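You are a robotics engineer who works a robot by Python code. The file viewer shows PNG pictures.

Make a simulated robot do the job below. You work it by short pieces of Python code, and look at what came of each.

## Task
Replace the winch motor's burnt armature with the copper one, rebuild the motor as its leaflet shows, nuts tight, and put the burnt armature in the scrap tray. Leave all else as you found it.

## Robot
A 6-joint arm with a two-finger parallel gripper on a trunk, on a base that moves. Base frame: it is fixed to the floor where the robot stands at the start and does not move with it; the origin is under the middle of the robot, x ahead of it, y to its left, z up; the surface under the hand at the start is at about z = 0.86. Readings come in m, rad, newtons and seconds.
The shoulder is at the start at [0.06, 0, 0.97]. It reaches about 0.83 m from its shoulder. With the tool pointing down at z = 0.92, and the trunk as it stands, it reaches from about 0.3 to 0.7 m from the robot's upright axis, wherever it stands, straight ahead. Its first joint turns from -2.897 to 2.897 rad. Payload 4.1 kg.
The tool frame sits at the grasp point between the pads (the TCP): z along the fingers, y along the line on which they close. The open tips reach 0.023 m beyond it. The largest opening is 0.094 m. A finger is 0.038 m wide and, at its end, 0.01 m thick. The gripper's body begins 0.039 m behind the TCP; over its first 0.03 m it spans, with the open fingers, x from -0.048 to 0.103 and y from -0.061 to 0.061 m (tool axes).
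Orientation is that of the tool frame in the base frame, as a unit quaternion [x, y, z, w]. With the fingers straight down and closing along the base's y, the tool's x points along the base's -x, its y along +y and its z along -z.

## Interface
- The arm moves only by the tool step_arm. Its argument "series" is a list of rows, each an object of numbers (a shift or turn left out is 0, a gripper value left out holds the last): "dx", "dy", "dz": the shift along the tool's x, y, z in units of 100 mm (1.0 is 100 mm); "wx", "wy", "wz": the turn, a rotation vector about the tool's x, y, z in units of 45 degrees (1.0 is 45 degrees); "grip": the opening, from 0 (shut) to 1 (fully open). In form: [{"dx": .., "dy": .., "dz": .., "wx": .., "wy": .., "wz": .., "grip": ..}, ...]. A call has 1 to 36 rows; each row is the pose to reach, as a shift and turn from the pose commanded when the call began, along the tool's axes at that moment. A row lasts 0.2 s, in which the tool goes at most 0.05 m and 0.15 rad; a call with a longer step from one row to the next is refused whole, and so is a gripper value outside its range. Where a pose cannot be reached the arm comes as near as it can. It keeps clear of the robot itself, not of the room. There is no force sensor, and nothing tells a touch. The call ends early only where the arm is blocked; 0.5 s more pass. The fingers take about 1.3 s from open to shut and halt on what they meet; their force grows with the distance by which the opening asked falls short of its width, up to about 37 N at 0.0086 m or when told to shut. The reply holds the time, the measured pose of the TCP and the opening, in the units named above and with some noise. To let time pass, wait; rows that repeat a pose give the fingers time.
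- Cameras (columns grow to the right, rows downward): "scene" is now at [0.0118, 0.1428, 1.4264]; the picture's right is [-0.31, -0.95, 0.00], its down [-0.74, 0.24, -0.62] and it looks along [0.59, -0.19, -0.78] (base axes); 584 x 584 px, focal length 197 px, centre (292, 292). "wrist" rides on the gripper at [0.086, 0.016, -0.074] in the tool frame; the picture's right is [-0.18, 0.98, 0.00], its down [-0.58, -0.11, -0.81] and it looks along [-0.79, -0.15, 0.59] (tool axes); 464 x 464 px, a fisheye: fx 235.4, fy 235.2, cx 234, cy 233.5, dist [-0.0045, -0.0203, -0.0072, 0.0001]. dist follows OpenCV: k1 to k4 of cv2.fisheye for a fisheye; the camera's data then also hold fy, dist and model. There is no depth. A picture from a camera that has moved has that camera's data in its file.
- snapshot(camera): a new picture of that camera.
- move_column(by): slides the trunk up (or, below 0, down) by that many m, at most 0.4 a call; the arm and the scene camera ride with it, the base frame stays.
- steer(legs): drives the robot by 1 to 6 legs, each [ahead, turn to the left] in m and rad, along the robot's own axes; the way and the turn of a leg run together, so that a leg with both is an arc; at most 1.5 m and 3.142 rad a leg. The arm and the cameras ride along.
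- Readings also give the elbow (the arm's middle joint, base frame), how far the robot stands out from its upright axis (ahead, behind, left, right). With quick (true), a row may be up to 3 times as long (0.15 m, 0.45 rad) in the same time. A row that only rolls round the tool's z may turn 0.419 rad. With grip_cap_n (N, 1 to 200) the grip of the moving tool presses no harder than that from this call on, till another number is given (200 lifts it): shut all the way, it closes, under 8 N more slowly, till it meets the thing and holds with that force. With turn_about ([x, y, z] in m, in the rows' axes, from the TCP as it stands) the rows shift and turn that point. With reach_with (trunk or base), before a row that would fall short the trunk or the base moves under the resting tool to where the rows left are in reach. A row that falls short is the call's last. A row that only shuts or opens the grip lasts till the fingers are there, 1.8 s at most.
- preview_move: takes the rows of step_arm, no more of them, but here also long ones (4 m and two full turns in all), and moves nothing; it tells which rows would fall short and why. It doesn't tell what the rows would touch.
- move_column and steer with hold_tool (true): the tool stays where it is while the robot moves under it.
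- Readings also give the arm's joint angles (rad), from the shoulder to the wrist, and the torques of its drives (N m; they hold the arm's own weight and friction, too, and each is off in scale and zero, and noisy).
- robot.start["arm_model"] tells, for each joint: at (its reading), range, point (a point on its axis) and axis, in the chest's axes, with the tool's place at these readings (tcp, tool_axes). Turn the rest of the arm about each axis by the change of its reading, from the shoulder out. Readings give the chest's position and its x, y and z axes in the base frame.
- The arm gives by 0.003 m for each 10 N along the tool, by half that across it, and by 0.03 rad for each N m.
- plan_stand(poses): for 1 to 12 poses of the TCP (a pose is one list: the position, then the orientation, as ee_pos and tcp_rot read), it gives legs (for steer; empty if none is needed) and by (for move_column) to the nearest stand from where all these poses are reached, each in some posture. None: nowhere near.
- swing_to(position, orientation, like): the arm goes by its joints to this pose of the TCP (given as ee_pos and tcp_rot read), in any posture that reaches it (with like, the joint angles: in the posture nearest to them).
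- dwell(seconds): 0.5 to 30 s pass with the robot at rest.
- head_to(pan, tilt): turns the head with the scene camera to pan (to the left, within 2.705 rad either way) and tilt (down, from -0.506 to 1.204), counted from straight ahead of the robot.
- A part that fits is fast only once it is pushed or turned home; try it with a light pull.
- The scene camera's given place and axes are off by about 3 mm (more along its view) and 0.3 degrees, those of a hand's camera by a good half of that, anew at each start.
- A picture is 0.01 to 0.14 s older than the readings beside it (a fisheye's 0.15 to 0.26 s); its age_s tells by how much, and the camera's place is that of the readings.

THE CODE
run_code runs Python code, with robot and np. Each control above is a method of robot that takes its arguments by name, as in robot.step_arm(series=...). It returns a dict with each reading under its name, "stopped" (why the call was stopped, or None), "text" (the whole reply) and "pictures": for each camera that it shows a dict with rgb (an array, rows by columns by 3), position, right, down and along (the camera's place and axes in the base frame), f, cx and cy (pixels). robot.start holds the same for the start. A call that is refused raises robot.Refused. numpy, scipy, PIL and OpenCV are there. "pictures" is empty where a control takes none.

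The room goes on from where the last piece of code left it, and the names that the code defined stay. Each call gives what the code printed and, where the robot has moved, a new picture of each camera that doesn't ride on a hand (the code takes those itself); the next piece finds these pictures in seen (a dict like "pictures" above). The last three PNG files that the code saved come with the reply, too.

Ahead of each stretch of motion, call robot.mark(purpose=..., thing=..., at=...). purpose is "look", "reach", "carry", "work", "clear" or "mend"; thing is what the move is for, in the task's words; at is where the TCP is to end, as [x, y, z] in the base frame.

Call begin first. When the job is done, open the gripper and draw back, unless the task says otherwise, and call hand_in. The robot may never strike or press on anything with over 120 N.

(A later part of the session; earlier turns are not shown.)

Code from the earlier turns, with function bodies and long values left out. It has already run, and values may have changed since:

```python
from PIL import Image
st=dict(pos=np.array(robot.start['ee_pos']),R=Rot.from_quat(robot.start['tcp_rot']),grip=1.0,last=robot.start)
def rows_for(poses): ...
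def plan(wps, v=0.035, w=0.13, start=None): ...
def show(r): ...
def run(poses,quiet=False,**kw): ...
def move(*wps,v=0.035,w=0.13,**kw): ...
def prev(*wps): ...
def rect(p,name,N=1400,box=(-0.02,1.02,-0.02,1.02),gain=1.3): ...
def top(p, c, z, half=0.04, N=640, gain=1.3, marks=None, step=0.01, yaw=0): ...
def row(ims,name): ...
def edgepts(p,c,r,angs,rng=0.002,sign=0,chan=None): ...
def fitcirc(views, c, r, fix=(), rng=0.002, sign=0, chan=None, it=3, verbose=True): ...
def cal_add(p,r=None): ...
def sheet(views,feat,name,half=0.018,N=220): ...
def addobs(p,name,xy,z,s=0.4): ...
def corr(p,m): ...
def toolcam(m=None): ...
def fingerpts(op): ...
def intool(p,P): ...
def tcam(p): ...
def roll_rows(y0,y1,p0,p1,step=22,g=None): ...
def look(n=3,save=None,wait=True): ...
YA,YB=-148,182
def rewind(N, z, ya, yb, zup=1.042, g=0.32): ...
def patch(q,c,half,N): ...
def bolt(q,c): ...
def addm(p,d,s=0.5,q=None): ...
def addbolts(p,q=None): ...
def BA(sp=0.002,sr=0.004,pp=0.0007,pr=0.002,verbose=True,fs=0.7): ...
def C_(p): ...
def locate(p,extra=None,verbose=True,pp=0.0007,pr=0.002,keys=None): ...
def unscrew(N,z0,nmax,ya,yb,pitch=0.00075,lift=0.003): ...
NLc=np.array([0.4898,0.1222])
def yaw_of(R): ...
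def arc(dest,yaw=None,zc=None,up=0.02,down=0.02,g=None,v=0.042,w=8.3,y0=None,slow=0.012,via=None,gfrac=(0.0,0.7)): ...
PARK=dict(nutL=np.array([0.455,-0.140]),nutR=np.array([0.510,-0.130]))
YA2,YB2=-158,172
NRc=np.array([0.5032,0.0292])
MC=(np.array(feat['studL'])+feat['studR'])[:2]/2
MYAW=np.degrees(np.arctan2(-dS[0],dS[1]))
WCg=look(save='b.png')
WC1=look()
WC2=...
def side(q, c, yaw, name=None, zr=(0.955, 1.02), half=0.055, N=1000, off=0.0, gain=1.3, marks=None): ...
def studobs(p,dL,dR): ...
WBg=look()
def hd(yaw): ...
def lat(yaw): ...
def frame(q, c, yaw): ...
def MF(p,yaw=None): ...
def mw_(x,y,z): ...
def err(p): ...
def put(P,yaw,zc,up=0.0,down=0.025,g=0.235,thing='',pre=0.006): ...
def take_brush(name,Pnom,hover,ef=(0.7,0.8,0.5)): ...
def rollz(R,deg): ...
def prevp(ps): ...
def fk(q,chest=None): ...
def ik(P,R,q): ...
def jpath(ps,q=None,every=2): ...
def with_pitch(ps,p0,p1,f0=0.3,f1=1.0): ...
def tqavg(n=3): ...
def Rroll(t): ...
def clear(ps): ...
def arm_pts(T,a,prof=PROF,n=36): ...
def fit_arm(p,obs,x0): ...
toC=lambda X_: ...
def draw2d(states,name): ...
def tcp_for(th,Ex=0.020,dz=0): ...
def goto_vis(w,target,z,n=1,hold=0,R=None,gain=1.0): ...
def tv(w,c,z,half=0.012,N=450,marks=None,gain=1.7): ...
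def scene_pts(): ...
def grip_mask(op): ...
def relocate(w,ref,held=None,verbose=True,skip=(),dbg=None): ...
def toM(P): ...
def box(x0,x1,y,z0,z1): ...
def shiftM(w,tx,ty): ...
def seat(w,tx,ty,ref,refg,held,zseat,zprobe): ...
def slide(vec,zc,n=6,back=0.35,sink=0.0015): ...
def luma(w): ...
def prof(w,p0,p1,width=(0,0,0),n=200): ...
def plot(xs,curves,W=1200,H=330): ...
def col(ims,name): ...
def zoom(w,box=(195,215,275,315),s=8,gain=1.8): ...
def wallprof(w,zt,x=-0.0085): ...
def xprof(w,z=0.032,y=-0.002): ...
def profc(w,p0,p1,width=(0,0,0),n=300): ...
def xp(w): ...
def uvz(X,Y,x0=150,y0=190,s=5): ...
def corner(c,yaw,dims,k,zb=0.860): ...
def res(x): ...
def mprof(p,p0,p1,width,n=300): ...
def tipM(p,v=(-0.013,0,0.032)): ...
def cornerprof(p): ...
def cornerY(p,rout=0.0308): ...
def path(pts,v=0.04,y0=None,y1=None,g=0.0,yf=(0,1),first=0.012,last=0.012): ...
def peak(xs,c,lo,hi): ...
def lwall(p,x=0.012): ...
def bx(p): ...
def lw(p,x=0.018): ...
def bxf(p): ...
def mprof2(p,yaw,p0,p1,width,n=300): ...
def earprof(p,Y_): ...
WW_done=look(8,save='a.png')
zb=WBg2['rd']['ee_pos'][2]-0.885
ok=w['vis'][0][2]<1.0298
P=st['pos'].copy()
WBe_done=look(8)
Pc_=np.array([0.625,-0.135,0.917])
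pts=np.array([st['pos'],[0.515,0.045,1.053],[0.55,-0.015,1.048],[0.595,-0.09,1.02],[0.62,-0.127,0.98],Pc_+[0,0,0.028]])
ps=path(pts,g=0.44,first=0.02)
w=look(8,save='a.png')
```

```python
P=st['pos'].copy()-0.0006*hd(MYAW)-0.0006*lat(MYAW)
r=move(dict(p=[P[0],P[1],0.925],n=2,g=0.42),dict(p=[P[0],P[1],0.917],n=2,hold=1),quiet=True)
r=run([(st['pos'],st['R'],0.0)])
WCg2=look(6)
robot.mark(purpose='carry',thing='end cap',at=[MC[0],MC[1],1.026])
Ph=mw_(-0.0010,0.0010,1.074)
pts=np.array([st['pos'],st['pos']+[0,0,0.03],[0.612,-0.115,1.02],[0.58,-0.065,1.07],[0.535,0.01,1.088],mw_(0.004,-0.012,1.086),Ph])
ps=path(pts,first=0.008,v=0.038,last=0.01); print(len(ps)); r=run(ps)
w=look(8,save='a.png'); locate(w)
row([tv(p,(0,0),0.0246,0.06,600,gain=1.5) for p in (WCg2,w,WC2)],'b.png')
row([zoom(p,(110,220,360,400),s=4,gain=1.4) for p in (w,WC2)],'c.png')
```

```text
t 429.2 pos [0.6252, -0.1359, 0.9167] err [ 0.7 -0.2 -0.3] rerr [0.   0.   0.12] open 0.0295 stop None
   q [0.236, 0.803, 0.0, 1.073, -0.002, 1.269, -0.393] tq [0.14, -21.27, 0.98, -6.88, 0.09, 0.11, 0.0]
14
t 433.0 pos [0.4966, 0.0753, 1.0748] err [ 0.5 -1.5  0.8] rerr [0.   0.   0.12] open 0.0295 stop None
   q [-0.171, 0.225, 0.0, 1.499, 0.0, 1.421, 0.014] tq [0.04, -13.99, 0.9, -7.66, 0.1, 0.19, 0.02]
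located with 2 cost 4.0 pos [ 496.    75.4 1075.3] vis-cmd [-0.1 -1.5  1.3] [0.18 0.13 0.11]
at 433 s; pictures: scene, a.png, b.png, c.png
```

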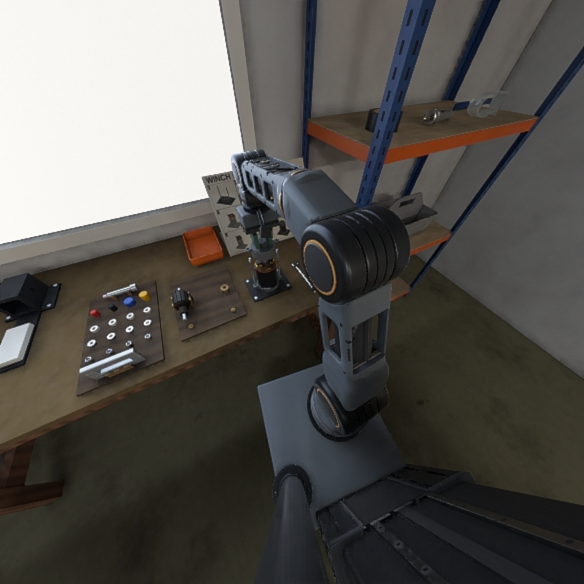

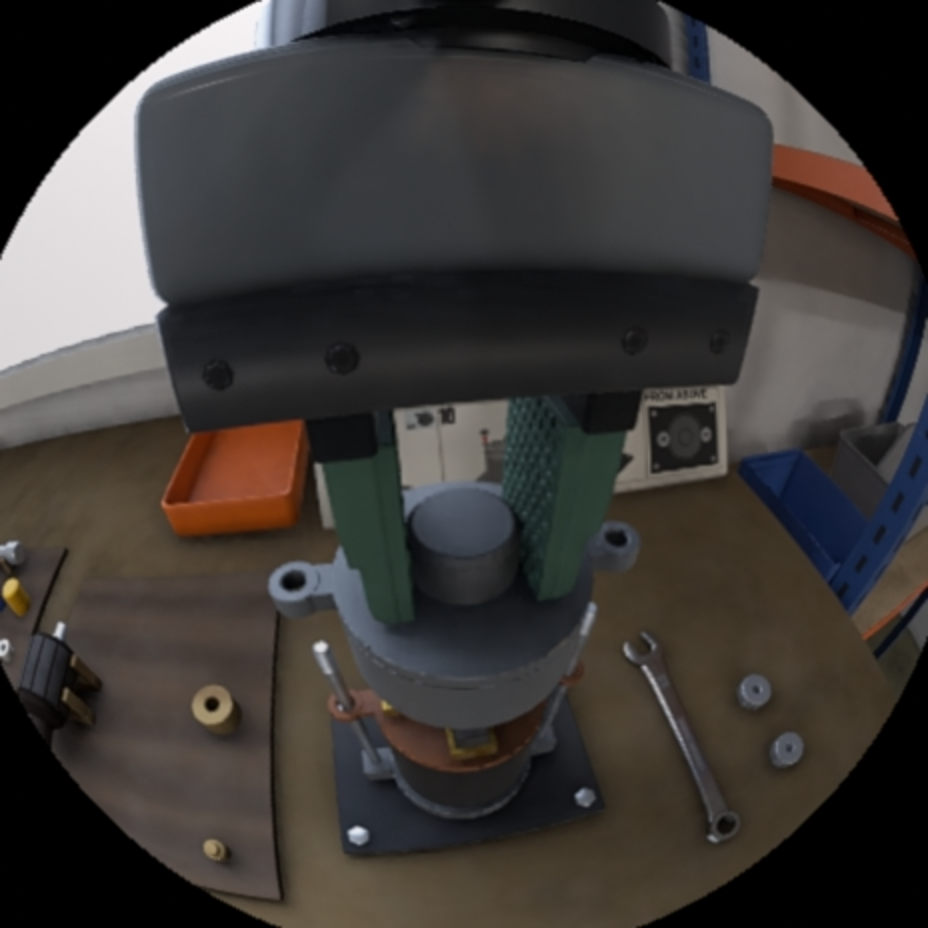

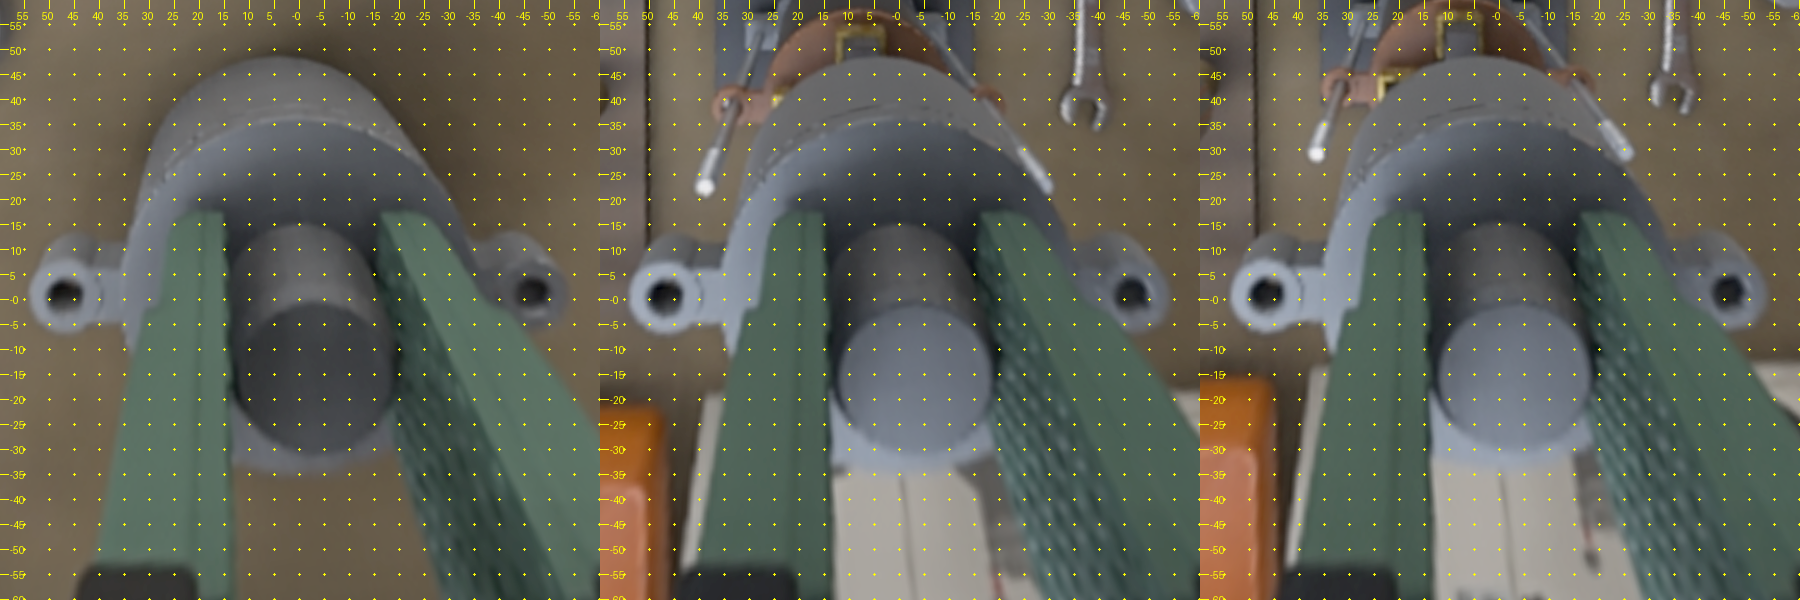

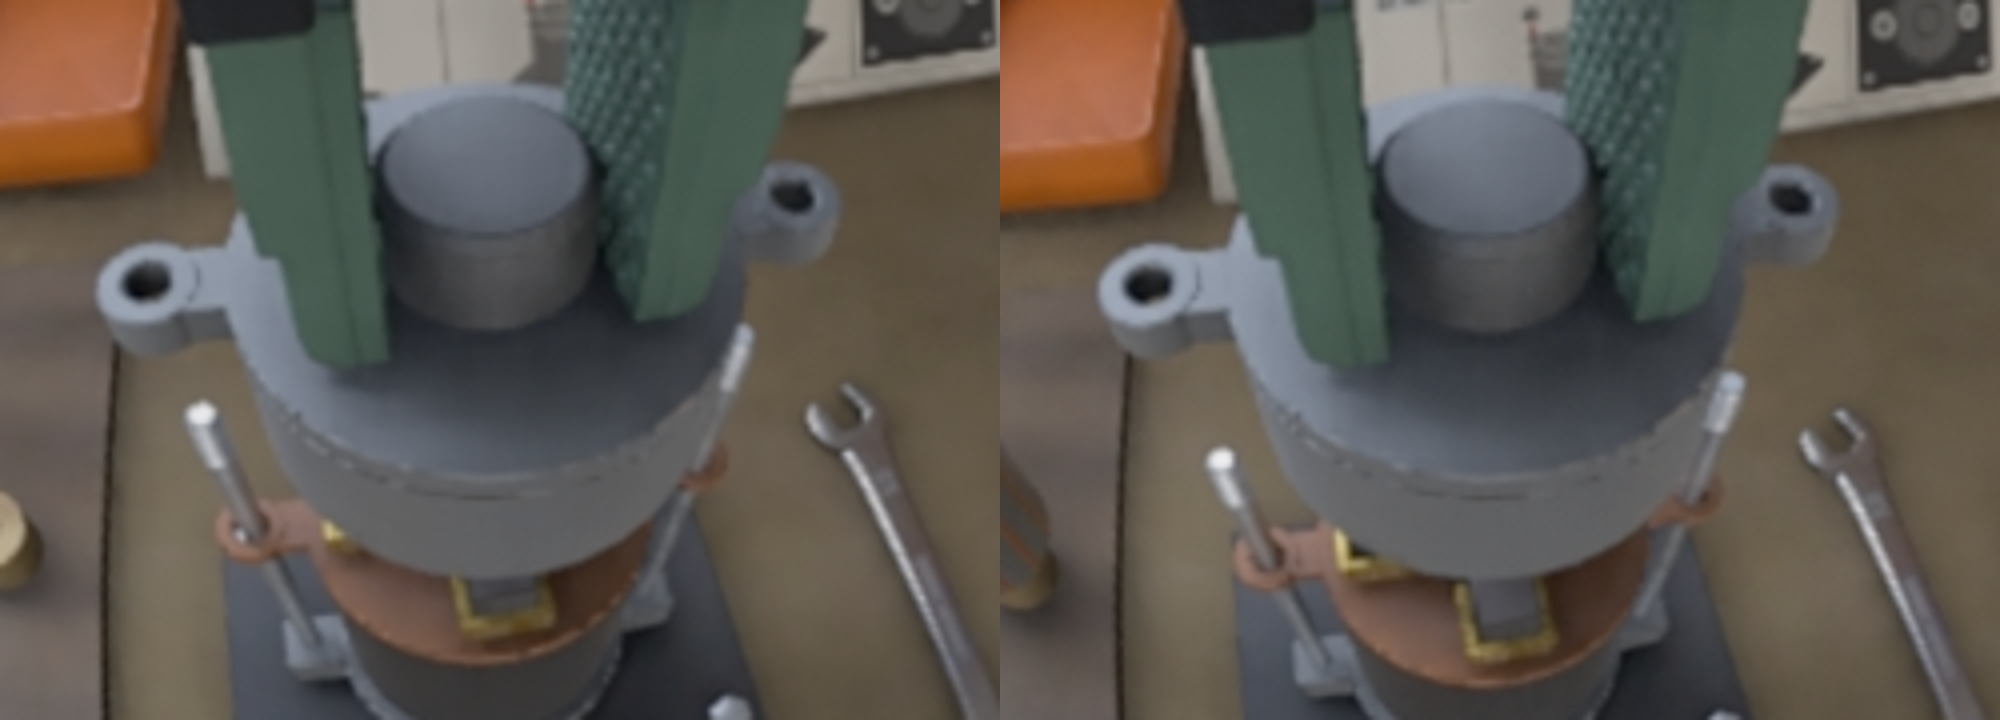

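```python
HELD_CAP=[[0.036*np.cos(a),0.036*np.sin(a),z] for a in np.linspace(0,2*np.pi,16,endpoint=False) for z in (0.024,0.058)]
relocate(w,WC2,HELD_CAP)
d=shiftM(w,-0.4,0.3); print(d*1000)
P=st['pos']+d*0.8
r=move(dict(p=[P[0],P[1],1.048],n=3,hold=1),quiet=True)
w=look(8); locate(w); relocate(w,WC1,HELD_CAP); show(st['last'])
def studs_tool(p):
    pos,R=p['vis']; return [np.round(R.inv().apply(np.array([*s_,1.012])-pos)*1000,2) for s_ in ((0.4899,0.1227),(0.5043,0.0295))]
print(studs_tool(w),studs_tool(WC1),studs_tool(WCg))
row([zoom(p,(110,220,360,400),s=4,gain=1.4) for p in (w,WC1)],'c.png')
col([Image.fromarray(np.hstack([np.array(tv(p,(0.002,y),0.0246,0.012,450,gain=1.5)) for y in (0.047,-0.047)]+[np.array(tv(p,(0.002,y),p['vis'][0][2]-1.012,0.012,450,gain=1.5)) for y in (0.047,-0.047)])) for p in (w,WC1)],'b.png')
```

```text
matched 17 med res 0.34 pos(motor) [  -0.96   -0.3  1073.49] vis-cmd [ 0.2 -1.3 -0.5] [0.12 0.18 0.19]
   plate features [('h2130', [-0.0, 0.5]), ('h2-130', [-0.3, -0.1])]
[0.4578 0.6794 0.    ]
located with 2 cost 1.5 pos [ 496.6   76.9 1047.4] vis-cmd [ 0.2 -0.5 -0.6] [0.09 0.14 0.11]
matched 16 med res 0.38 pos(motor) [  -0.36    0.94 1047.48] vis-cmd [ 0.3 -0.5 -0.5] [0.09 0.16 0.19]
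   plate features [('earL', [0.0, 0.1])]
t 435.0 pos [0.4973, 0.0764, 1.0482] err [ 0.8 -1.   0.2] rerr [0.   0.   0.12] open 0.0295 stop None
   q [-0.175, 0.234, 0.0, 1.566, 0.0, 1.346, 0.017] tq [0.03, -14.77, 1.01, -7.3, 0.07, 0.12, 0.01]
[array([-0.58, 46.25, 35.57]), array([ -0.02, -48.06,  35.38])] [array([ 0.31, 46.86, 32.17]), array([  0.97, -47.45,  32.2 ])] [array([-0.48, 47.22, 14.58]), array([  0.07, -47.09,  14.52])]
at 435 s; pictures: scene, c.png, b.png
```

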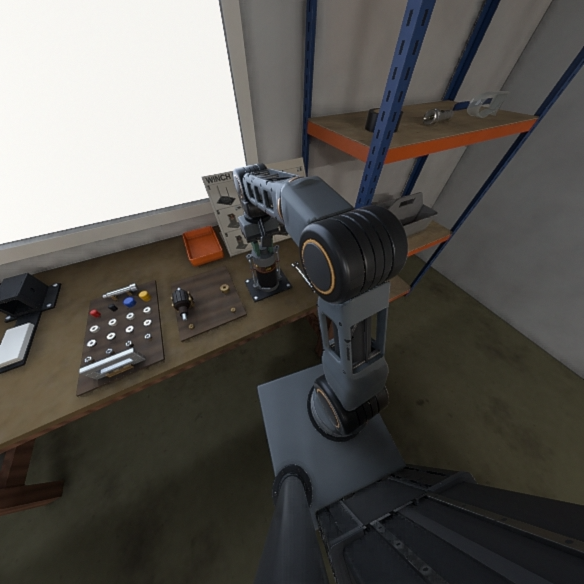

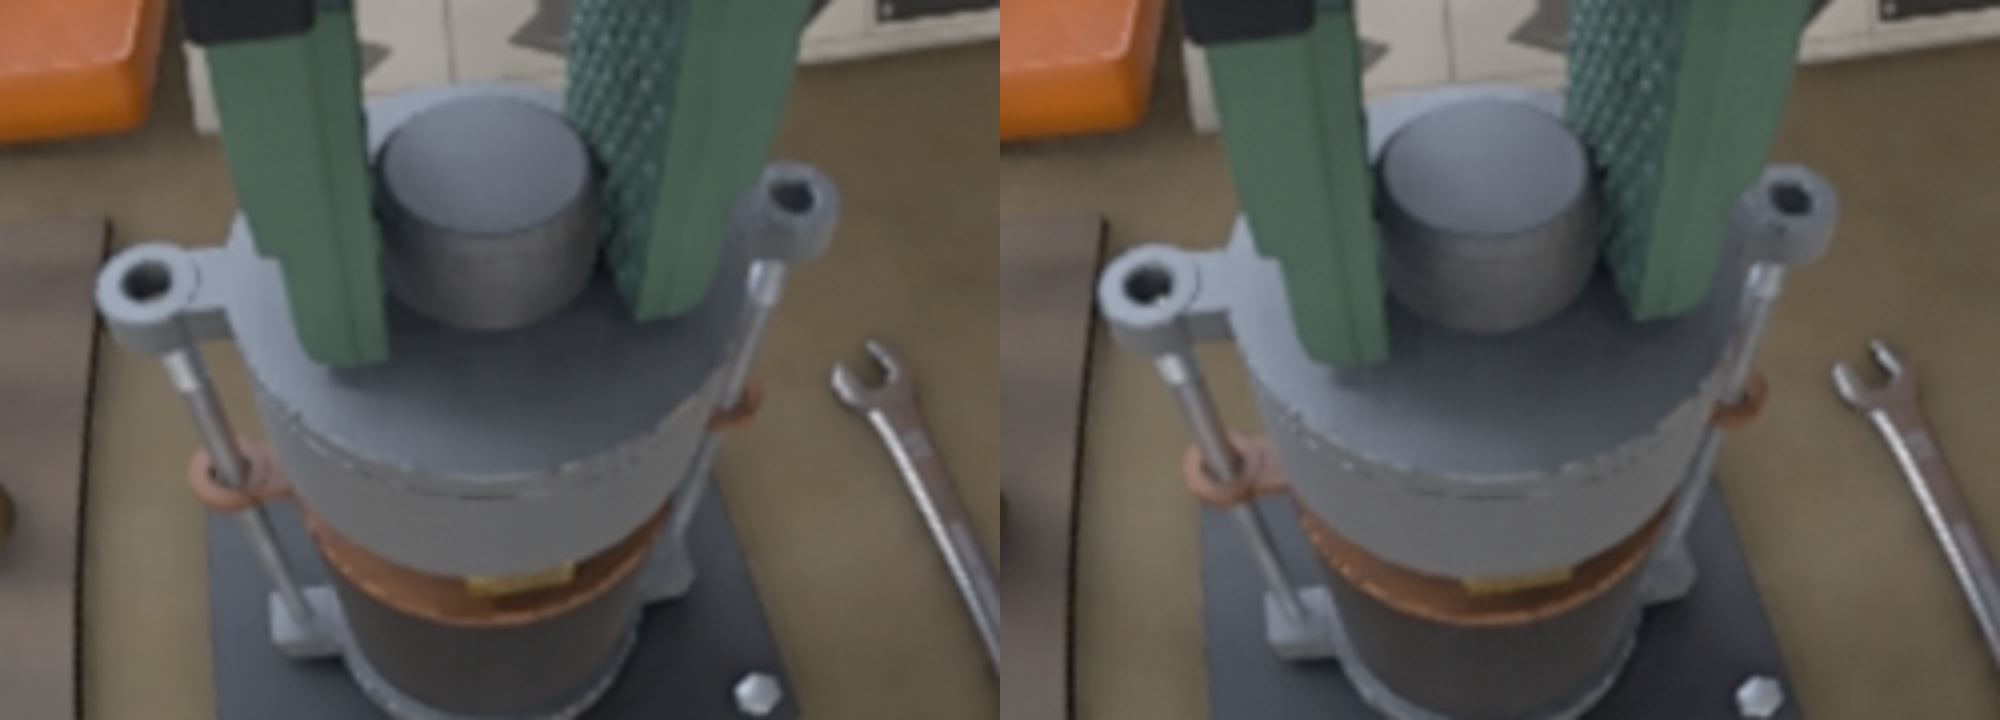

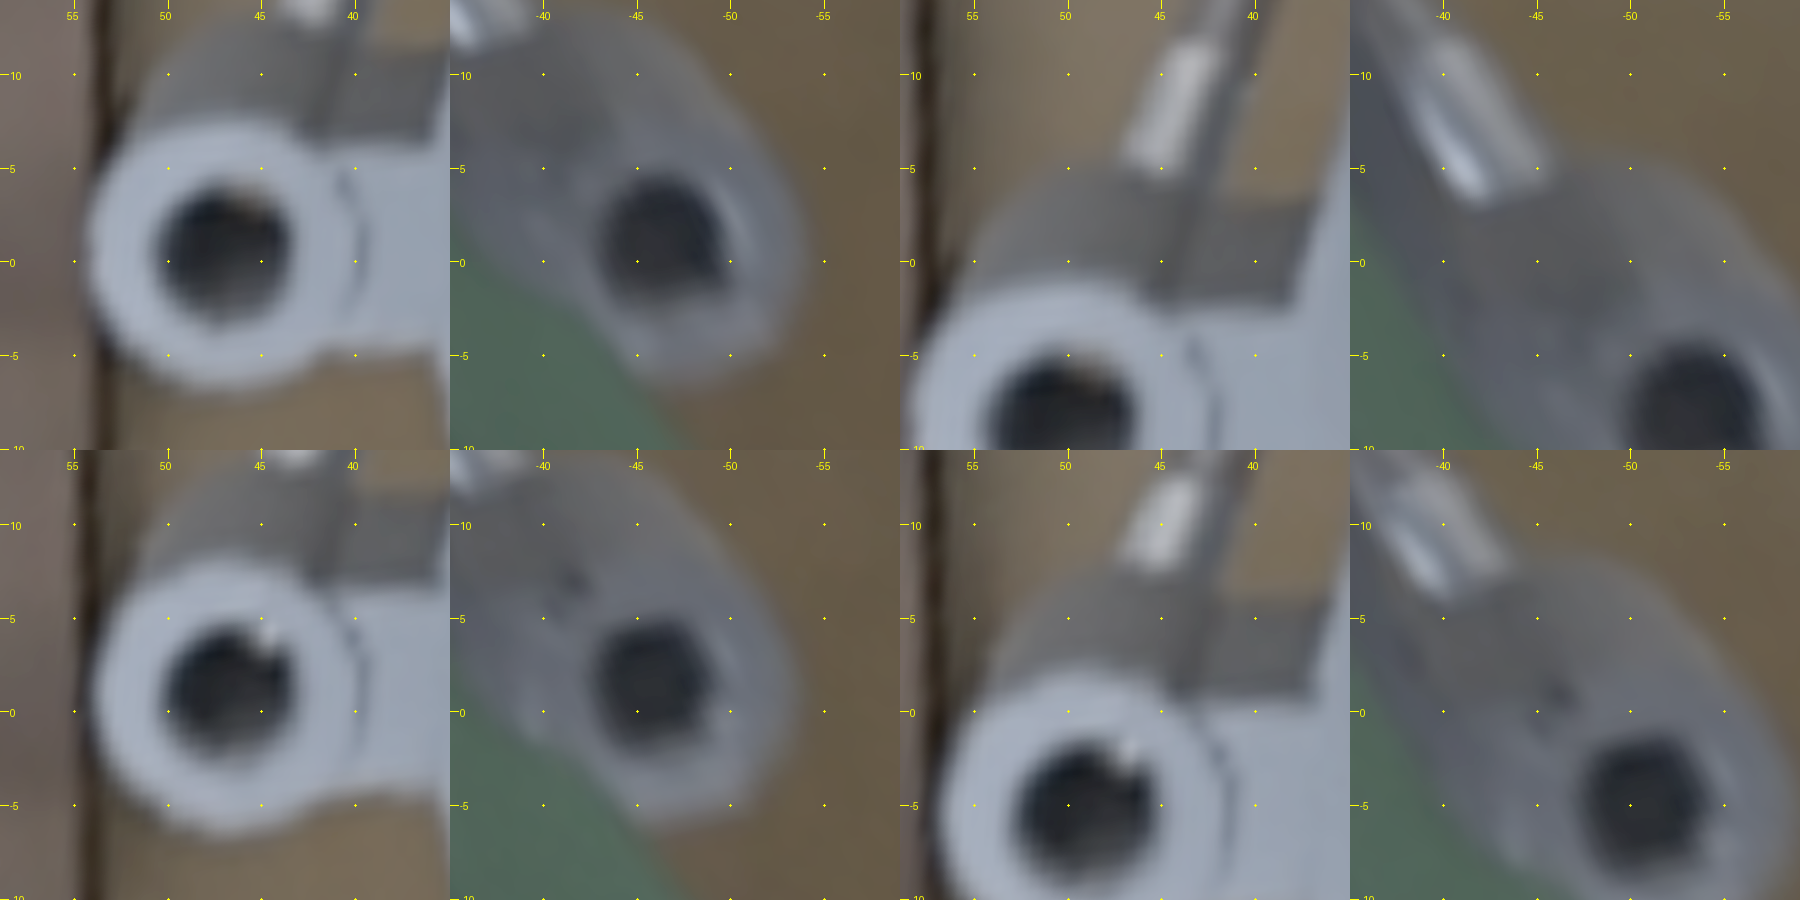

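```python
P=st['pos']+0.0002*hd(MYAW)-0.0006*lat(MYAW)
r=move(dict(p=[P[0],P[1],1.0465],n=1),dict(p=[P[0],P[1],1.040],v=0.002),quiet=True)
w=look(5); locate(w,verbose=False); relocate(w,WC1,HELD_CAP); show(st['last'])
ok=w['vis'][0][2]-st['pos'][2]<0.0015; print(ok)
if ok:
    r=move(dict(p=[P[0],P[1],1.029],v=0.002),quiet=True)
    w=look(5); locate(w,verbose=False); relocate(w,WCg,HELD_CAP); show(st['last'])
row([zoom(p,(110,220,360,400),s=4,gain=1.4) for p in (w,WCg)],'c.png')
```

```text
matched 14 med res 0.24 pos(motor) [   0.22    0.6  1040.  ] vis-cmd [ 0.6 -0.2 -0. ] [0.11 0.28 0.16]
   plate features []
t 436.8 pos [0.4976, 0.0769, 1.0401] err [0.8 0.1 0.1] rerr [0.   0.   0.12] open 0.0295 stop None
   q [-0.175, 0.237, 0.0, 1.581, 0.0, 1.325, 0.017] tq [-0.01, -14.68, 1.01, -7.46, 0.07, 0.12, 0.0]
True
matched 17 med res 0.33 pos(motor) [  -0.04   -0.02 1029.79] vis-cmd [ 0.4 -0.8  0.8] [0.06 0.07 0.07]
   plate features [('earL', [0.3, 0.2])]
t 438.9 pos [0.4984, 0.0757, 1.0282] err [ 1.6 -1.1 -0.8] rerr [0.   0.   0.12] open 0.0295 stop None
   q [-0.171, 0.244, 0.0, 1.604, 0.0, 1.295, 0.014] tq [0.07, -14.69, 0.96, -7.36, 0.08, 0.13, 0.01]
at 439 s; pictures: scene, c.png
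```

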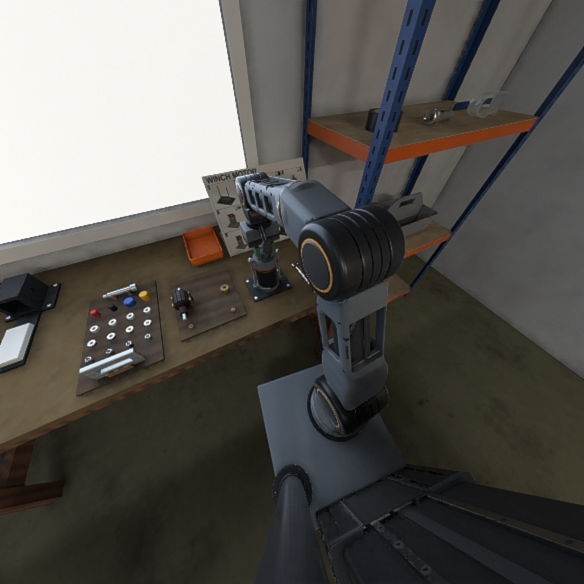

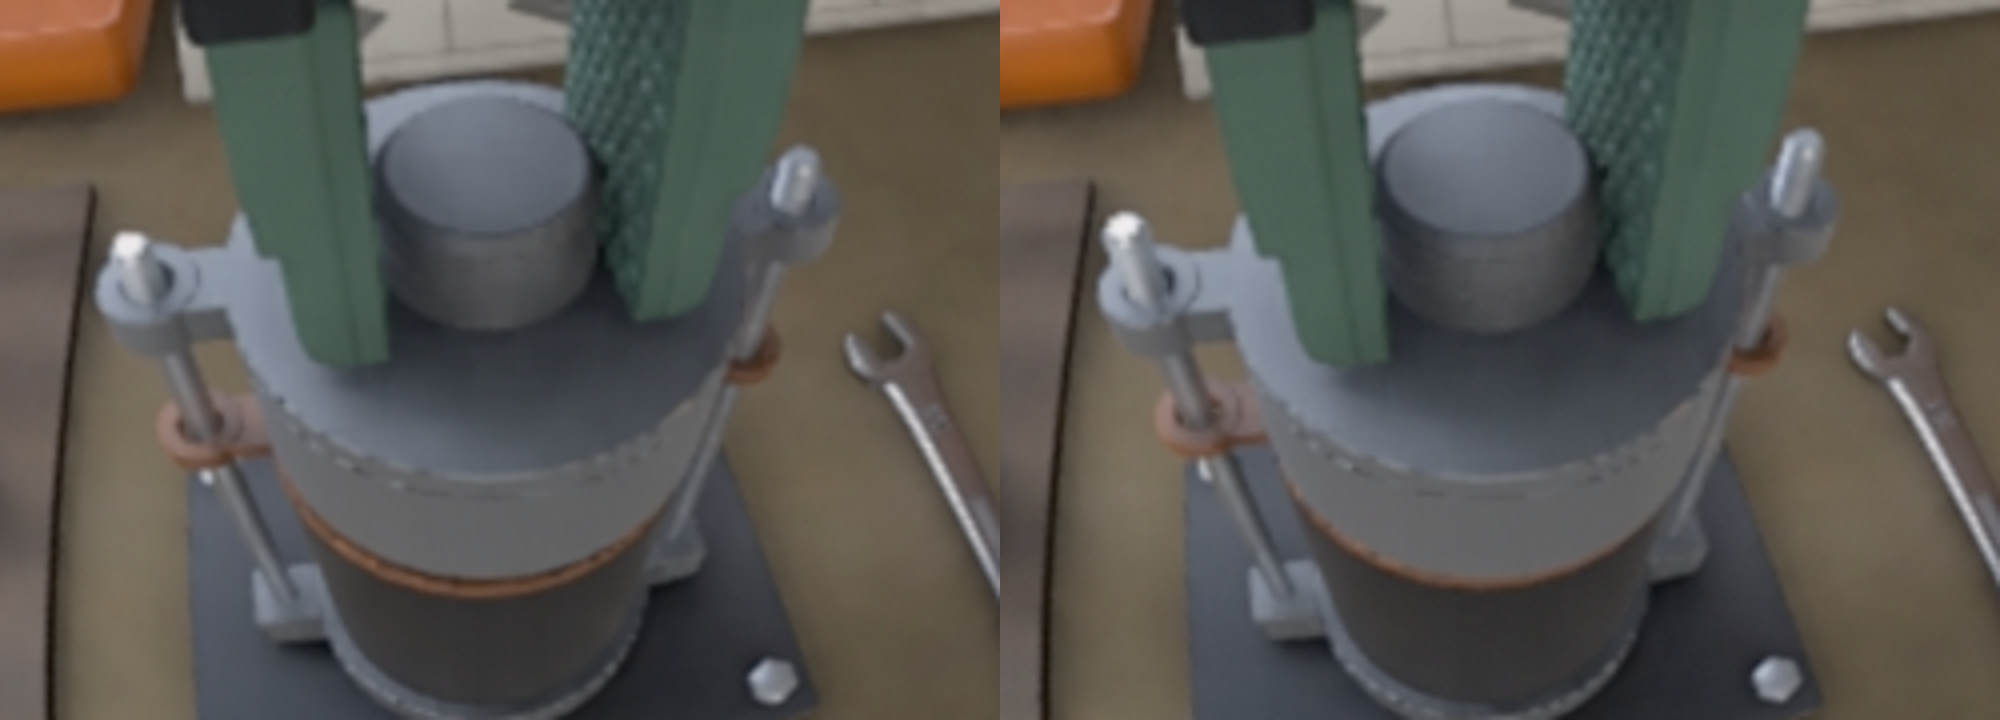

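```python
P=st['pos'].copy()
robot.mark(purpose='work',thing='end cap',at=[P[0],P[1],1.025])
r=move(dict(p=[P[0],P[1],1.0215],v=0.002,hold=1),quiet=True)
w=look(6); locate(w,verbose=False); relocate(w,WCg,HELD_CAP); show(st['last'])
row([zoom(p,(110,220,360,400),s=4,gain=1.4) for p in (w,WCg)],'c.png')
print(NLc,NRc,YA,YB,YA2,YB2,PARK)
```

```text
matched 17 med res 0.28 pos(motor) [  -0.47    0.55 1025.75] vis-cmd [-0.1 -0.3  4.2] [0.04 0.03 0.12]
   plate features [('earL', [-0.0, -0.1])]
t 440.5 pos [0.4977, 0.0766, 1.0256] err [ 0.9 -0.2  4.1] rerr [0.   0.   0.12] open 0.0295 stop None
   q [-0.173, 0.246, 0.0, 1.614, 0.0, 1.281, 0.016] tq [-0.04, -11.27, 0.97, -4.52, 0.12, 0.06, 0.03]
[0.4898 0.1222] [0.5032 0.0292] -148 182 -158 172 {'nutL': array([ 0.455, -0.14 ]), 'nutR': array([ 0.51, -0.13]), 'cap': array([ 0.625, -0.135]), 'bearing': array([0.414, 0.216]), 'washer': array([0.3883, 0.295 ]), 'front': array([0.3743, 0.1174, 0.892 ]), 'back': array([0.3806, 0.0779, 0.892 ]), 'right': array([0.3868, 0.0384, 0.892 ]), 'left': array([ 0.393 , -0.0011,  0.8915]), 'plate': array([0.64  , 0.03  , 0.8875])}
at 441 s; pictures: scene, c.png
```

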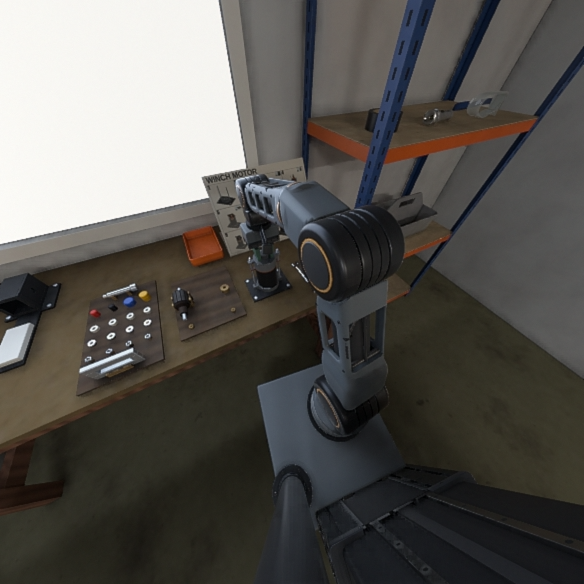

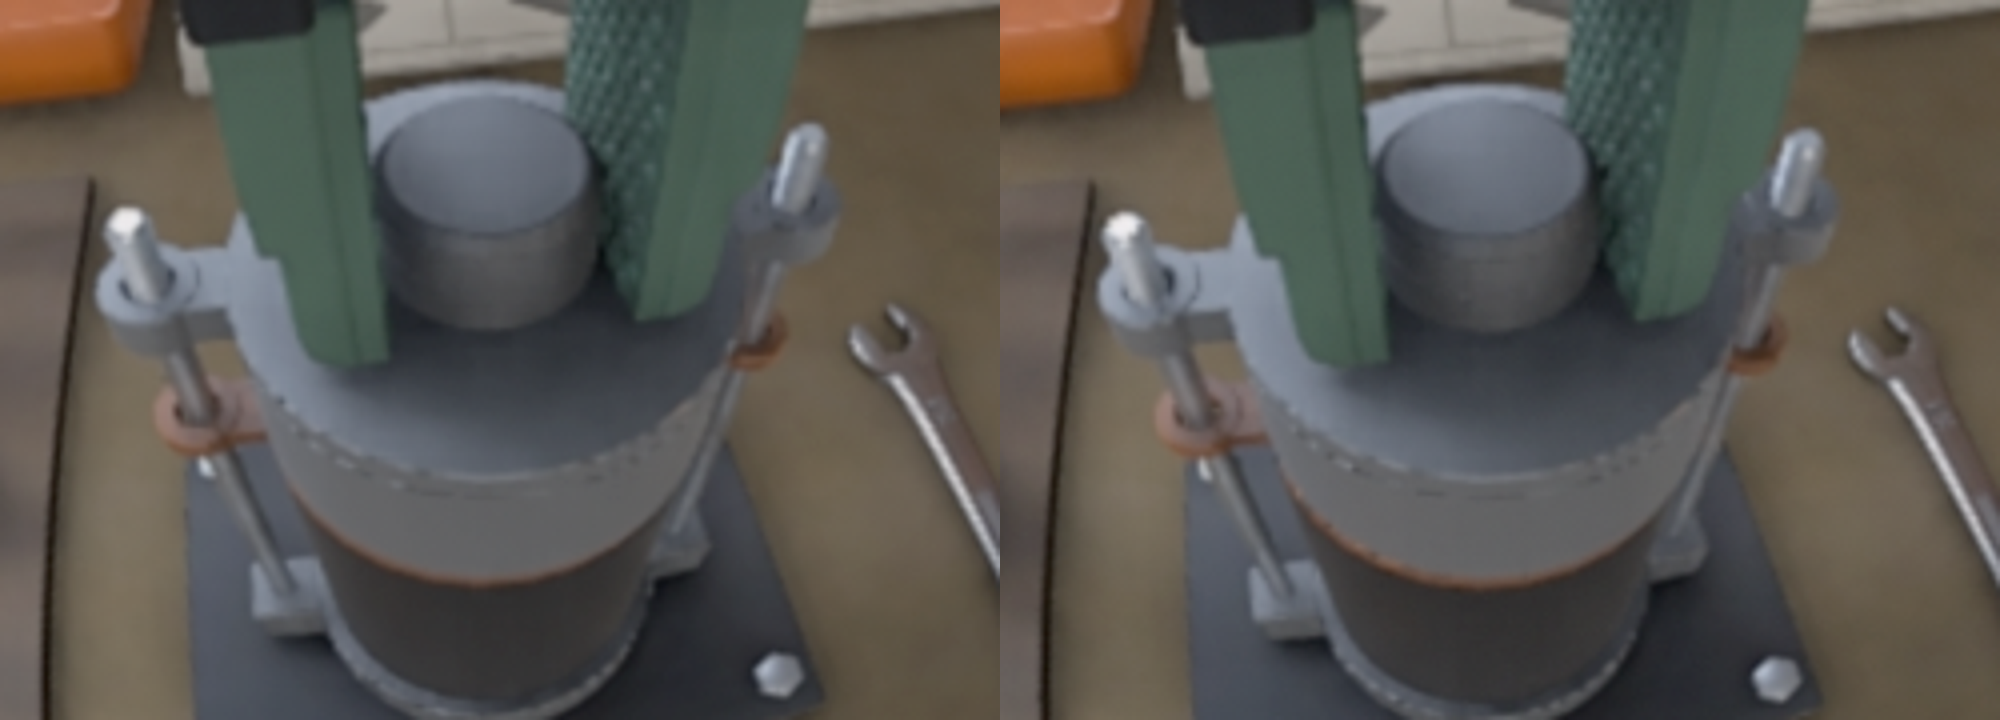

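```python
WC_seated=w
P=st['pos'].copy()
robot.mark(purpose='clear',thing='end cap',at=[P[0],P[1],1.05])
r=run([(P+[0,0,0.004],st['R'],0.40)],quiet=True)
r=move(dict(p=[P[0],P[1],1.038],n=1),dict(p=[P[0],P[1],1.056],n=1),quiet=True)
WC_done=look(8,save='c.png'); locate(WC_done)
Pn=np.array([0.5095,-0.1295,0.886])
robot.mark(purpose='reach',thing='right thumb nut',at=Pn.tolist())
pts=np.array([st['pos'],[0.499,0.045,1.058],[0.502,-0.01,1.05],[0.506,-0.075,1.015],[0.509,-0.118,0.96],Pn+[0,-0.001,0.04],Pn+[0,0,0.02]])
ps=path(pts,g=0.35,first=0.02); print(len(ps)); r=run(ps)
w=look(8,save='a.png'); print(w['rd']['ee_pos'])
tv(w,(0,0),w['rd']['ee_pos'][2]-0.872,0.022,800,gain=1.3).save('b.png')
```

```text
located with 2 cost 1.7 pos [ 497.    76.8 1056.8] vis-cmd [ 0.2 -0.1  0.8] [0.02 0.1  0.16]
10
t 444.7 pos [0.5102, -0.1304, 0.9048] err [ 0.7 -0.9 -1.2] rerr [0.09 0.35 0.12] open 0.0328 stop None
   q [0.281, 0.445, 0.0, 1.703, 0.0, 0.995, -0.44] tq [-0.21, -16.83, 0.9, -5.95, 0.02, 0.09, 0.04]
[0.51, -0.1303, 0.9053]
at 445 s; pictures: scene, c.png, a.png, b.png
```

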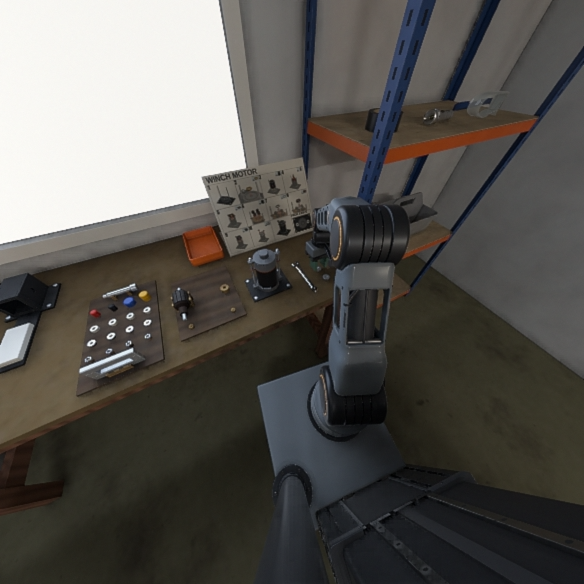

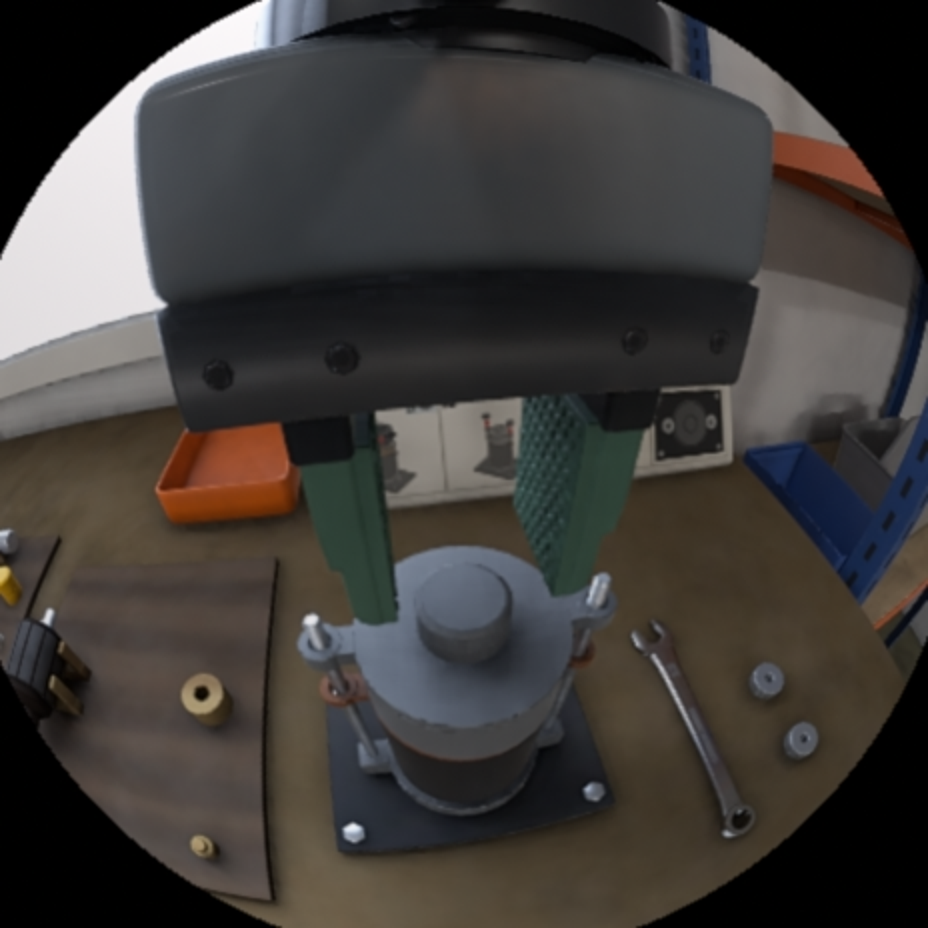

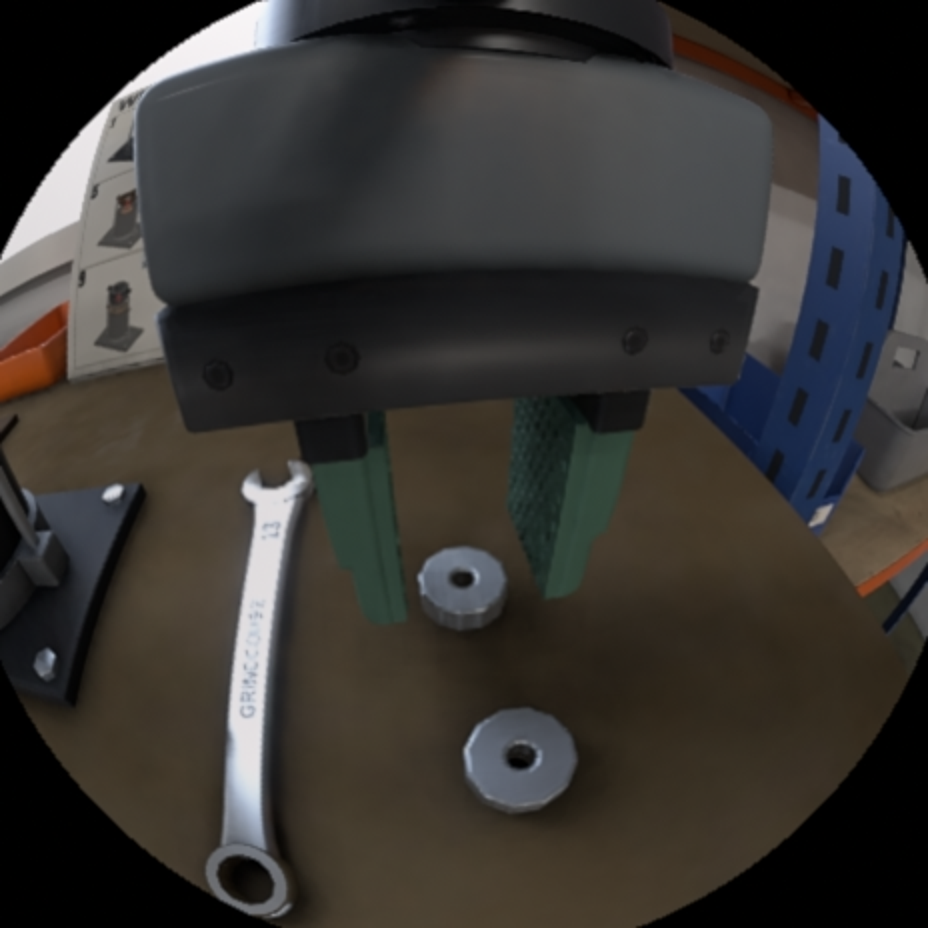

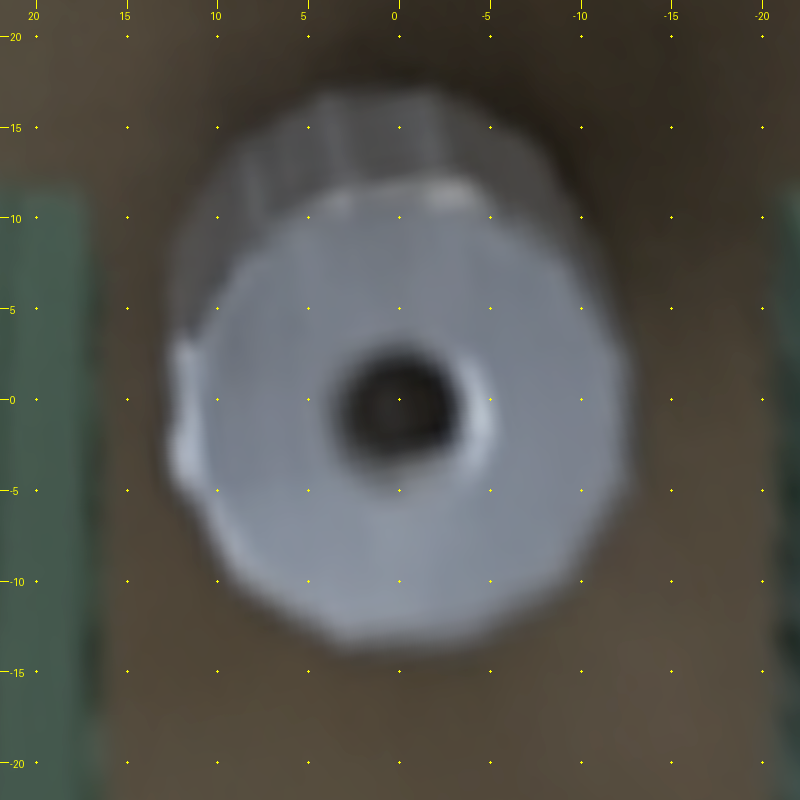

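```python
P=st['pos'].copy()+0.0008*hd(MYAW)
r=move(dict(p=[P[0],P[1],0.8872],n=2,g=0.33,hold=1),quiet=True)
r=run([(st['pos'],st['R'],0.0)])
WNg=look(6); zn=WNg['rd']['ee_pos'][2]-0.872; print(zn)
robot.mark(purpose='carry',thing='right thumb nut',at=[NRc[0],NRc[1],1.033])
Ph=np.array([NRc[0],NRc[1],1.046])
pts=np.array([st['pos'],st['pos']+[0,0,0.03],[0.508,-0.11,0.985],[0.506,-0.07,1.035],[0.504,-0.025,1.058],[0.5033,0.015,1.060],Ph+[0,-0.001,0.007],Ph])
ps=path(pts,first=0.012,v=0.04,last=0.01,y1=YB2,yf=(0.28,0.97)); print(len(ps)); r=run(ps)
w=look(8,save='a.png'); locate(w)
print(studs_tool(w))
row([tv(WNg,(0.002,0),zn,0.02,600,gain=1.3),tv(w,(0.002,0),zn,0.02,600,gain=1.3),tv(w,(0.002,0),w['vis'][0][2]-1.001,0.02,600,gain=1.3)],'b.png')
```

```text
t 447.0 pos [0.5101, -0.1295, 0.8871] err [-0.2 -0.1 -0.1] rerr [0.1  0.24 0.12] open 0.0241 stop None
   q [0.281, 0.476, 0.0, 1.717, 0.0, 0.953, -0.44] tq [0.12, -16.06, 1.0, -6.0, 0.04, 0.02, 0.04]
0.015100000000000002
25
t 452.8 pos [0.5044, 0.0279, 1.0461] err [ 1.2 -1.3  0.1] rerr [-0.01 -0.11  0.09] open 0.0241 stop None
   q [-0.063, 0.237, 0.0, 1.564, 0.0, 1.339, -2.941] tq [0.23, -14.4, 1.0, -7.22, 0.11, 0.03, 0.08]
located with 3 cost 2.2 pos [ 504.6   27.3 1045.4] vis-cmd [ 1.4 -1.9 -0.6] [-0.02 -0.04  0.03]
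[array([-27.86, -92.47,  33.35]), array([-0.67, -2.17, 33.4 ])]
at 453 s; pictures: scene, a.png, b.png
```

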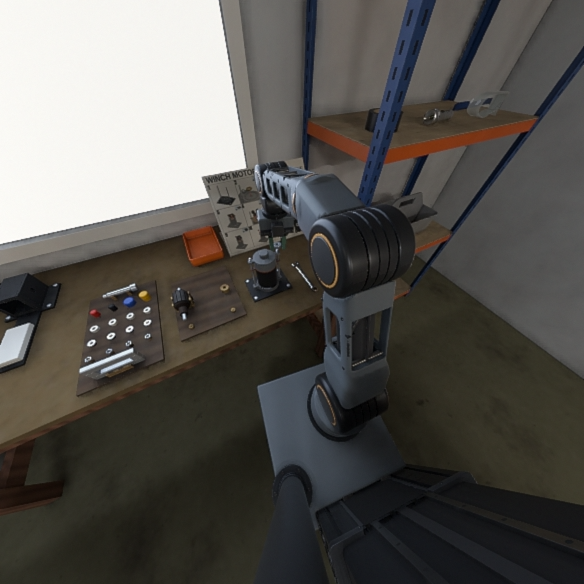

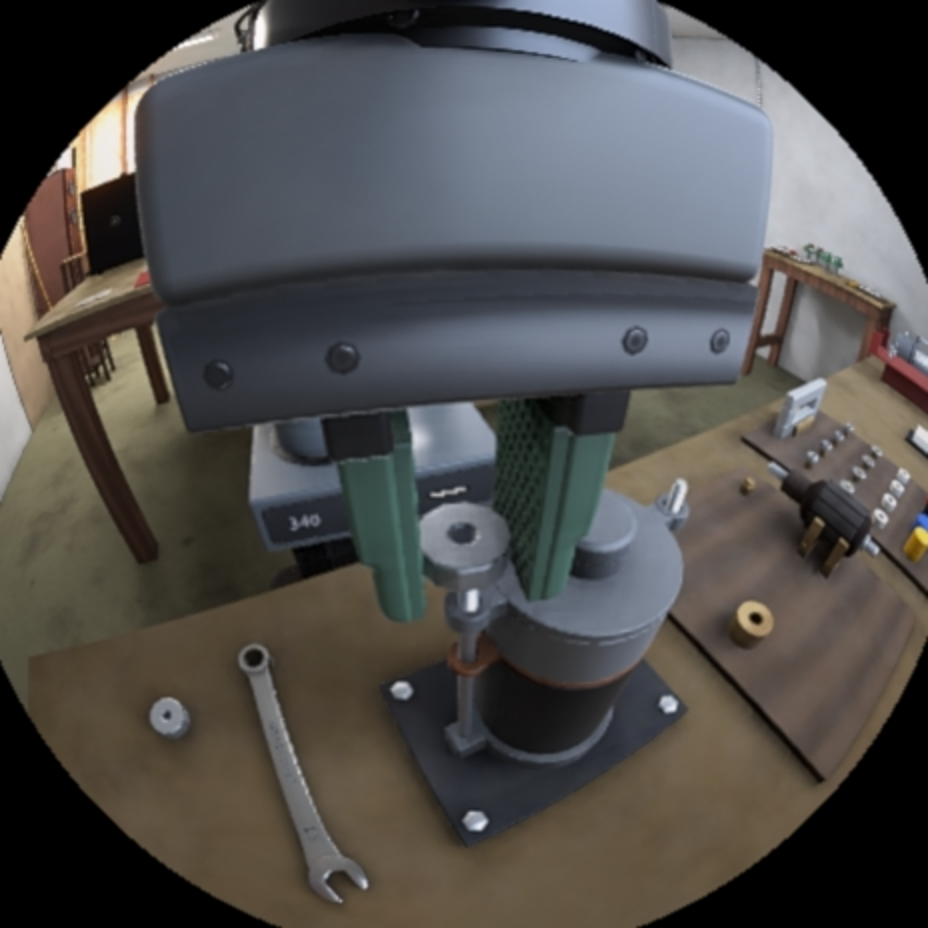

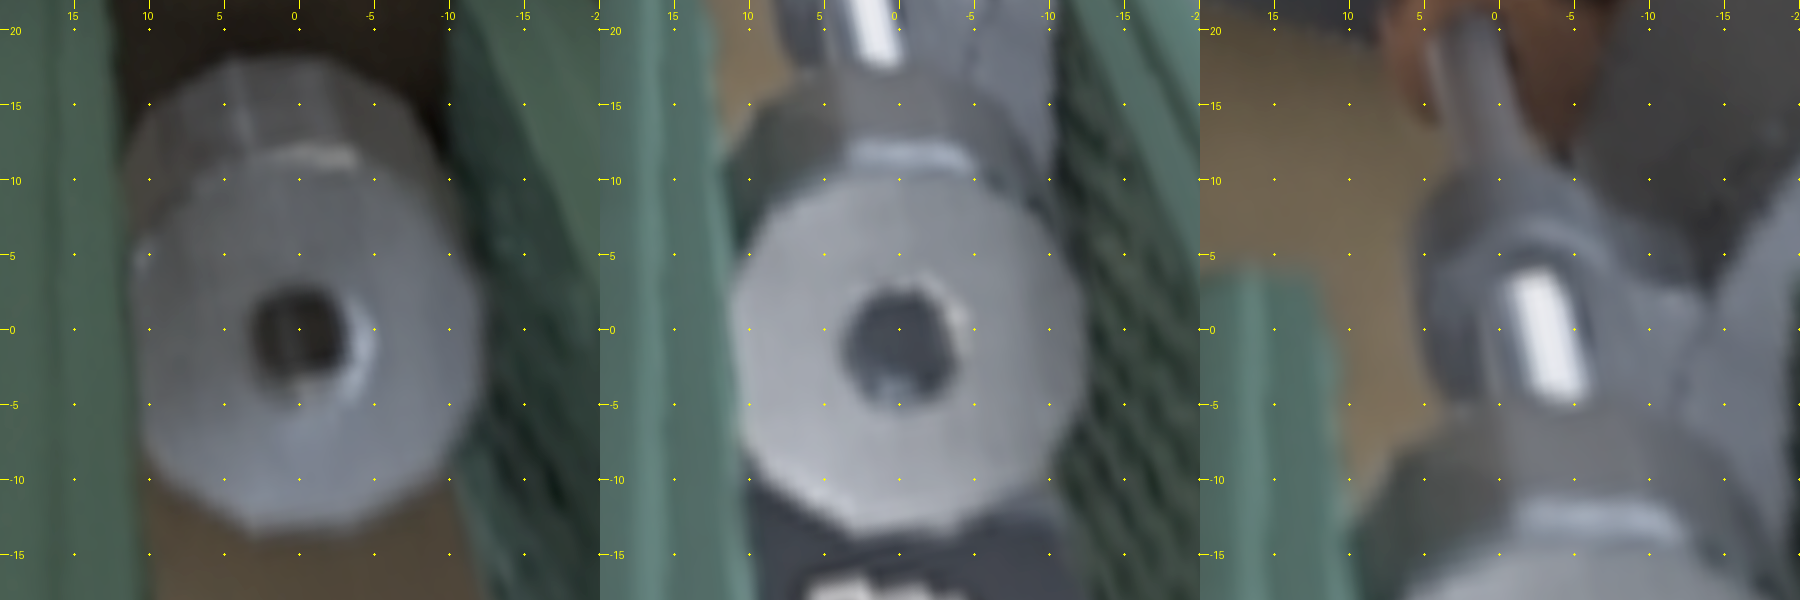

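```python
WNh=w
P=st['pos']+np.array([0.0002,0.0016,0])
r=move(dict(p=[P[0],P[1],1.042],n=2,hold=1),quiet=True)
w=look(8); locate(w); print(studs_tool(w)); show(st['last'])
row([tv(w,(0.002,0),w['vis'][0][2]-1.001,0.02,600,gain=1.3),tv(w,(0.002,0),w['vis'][0][2]-0.9687,0.02,600,gain=1.3),zoom(w,(195,270,265,370),s=6,gain=1.3)],'b.png')
```

```text
located with 3 cost 1.8 pos [ 503.9   29.2 1041.5] vis-cmd [ 0.5 -1.6 -0.5] [-0.06 -0.13  0.05]
[array([-26.85, -90.66,  29.32]), array([ 0.3 , -0.35, 29.46])]
t 454.6 pos [0.5048, 0.0306, 1.0425] err [ 1.4 -0.2  0.5] rerr [-0.01 -0.11 -0.02] open 0.0241 stop None
   q [-0.066, 0.237, 0.0, 1.576, 0.0, 1.326, -2.936] tq [0.05, -14.3, 0.95, -7.04, 0.04, 0.07, 0.01]
at 455 s; pictures: scene, b.png
```

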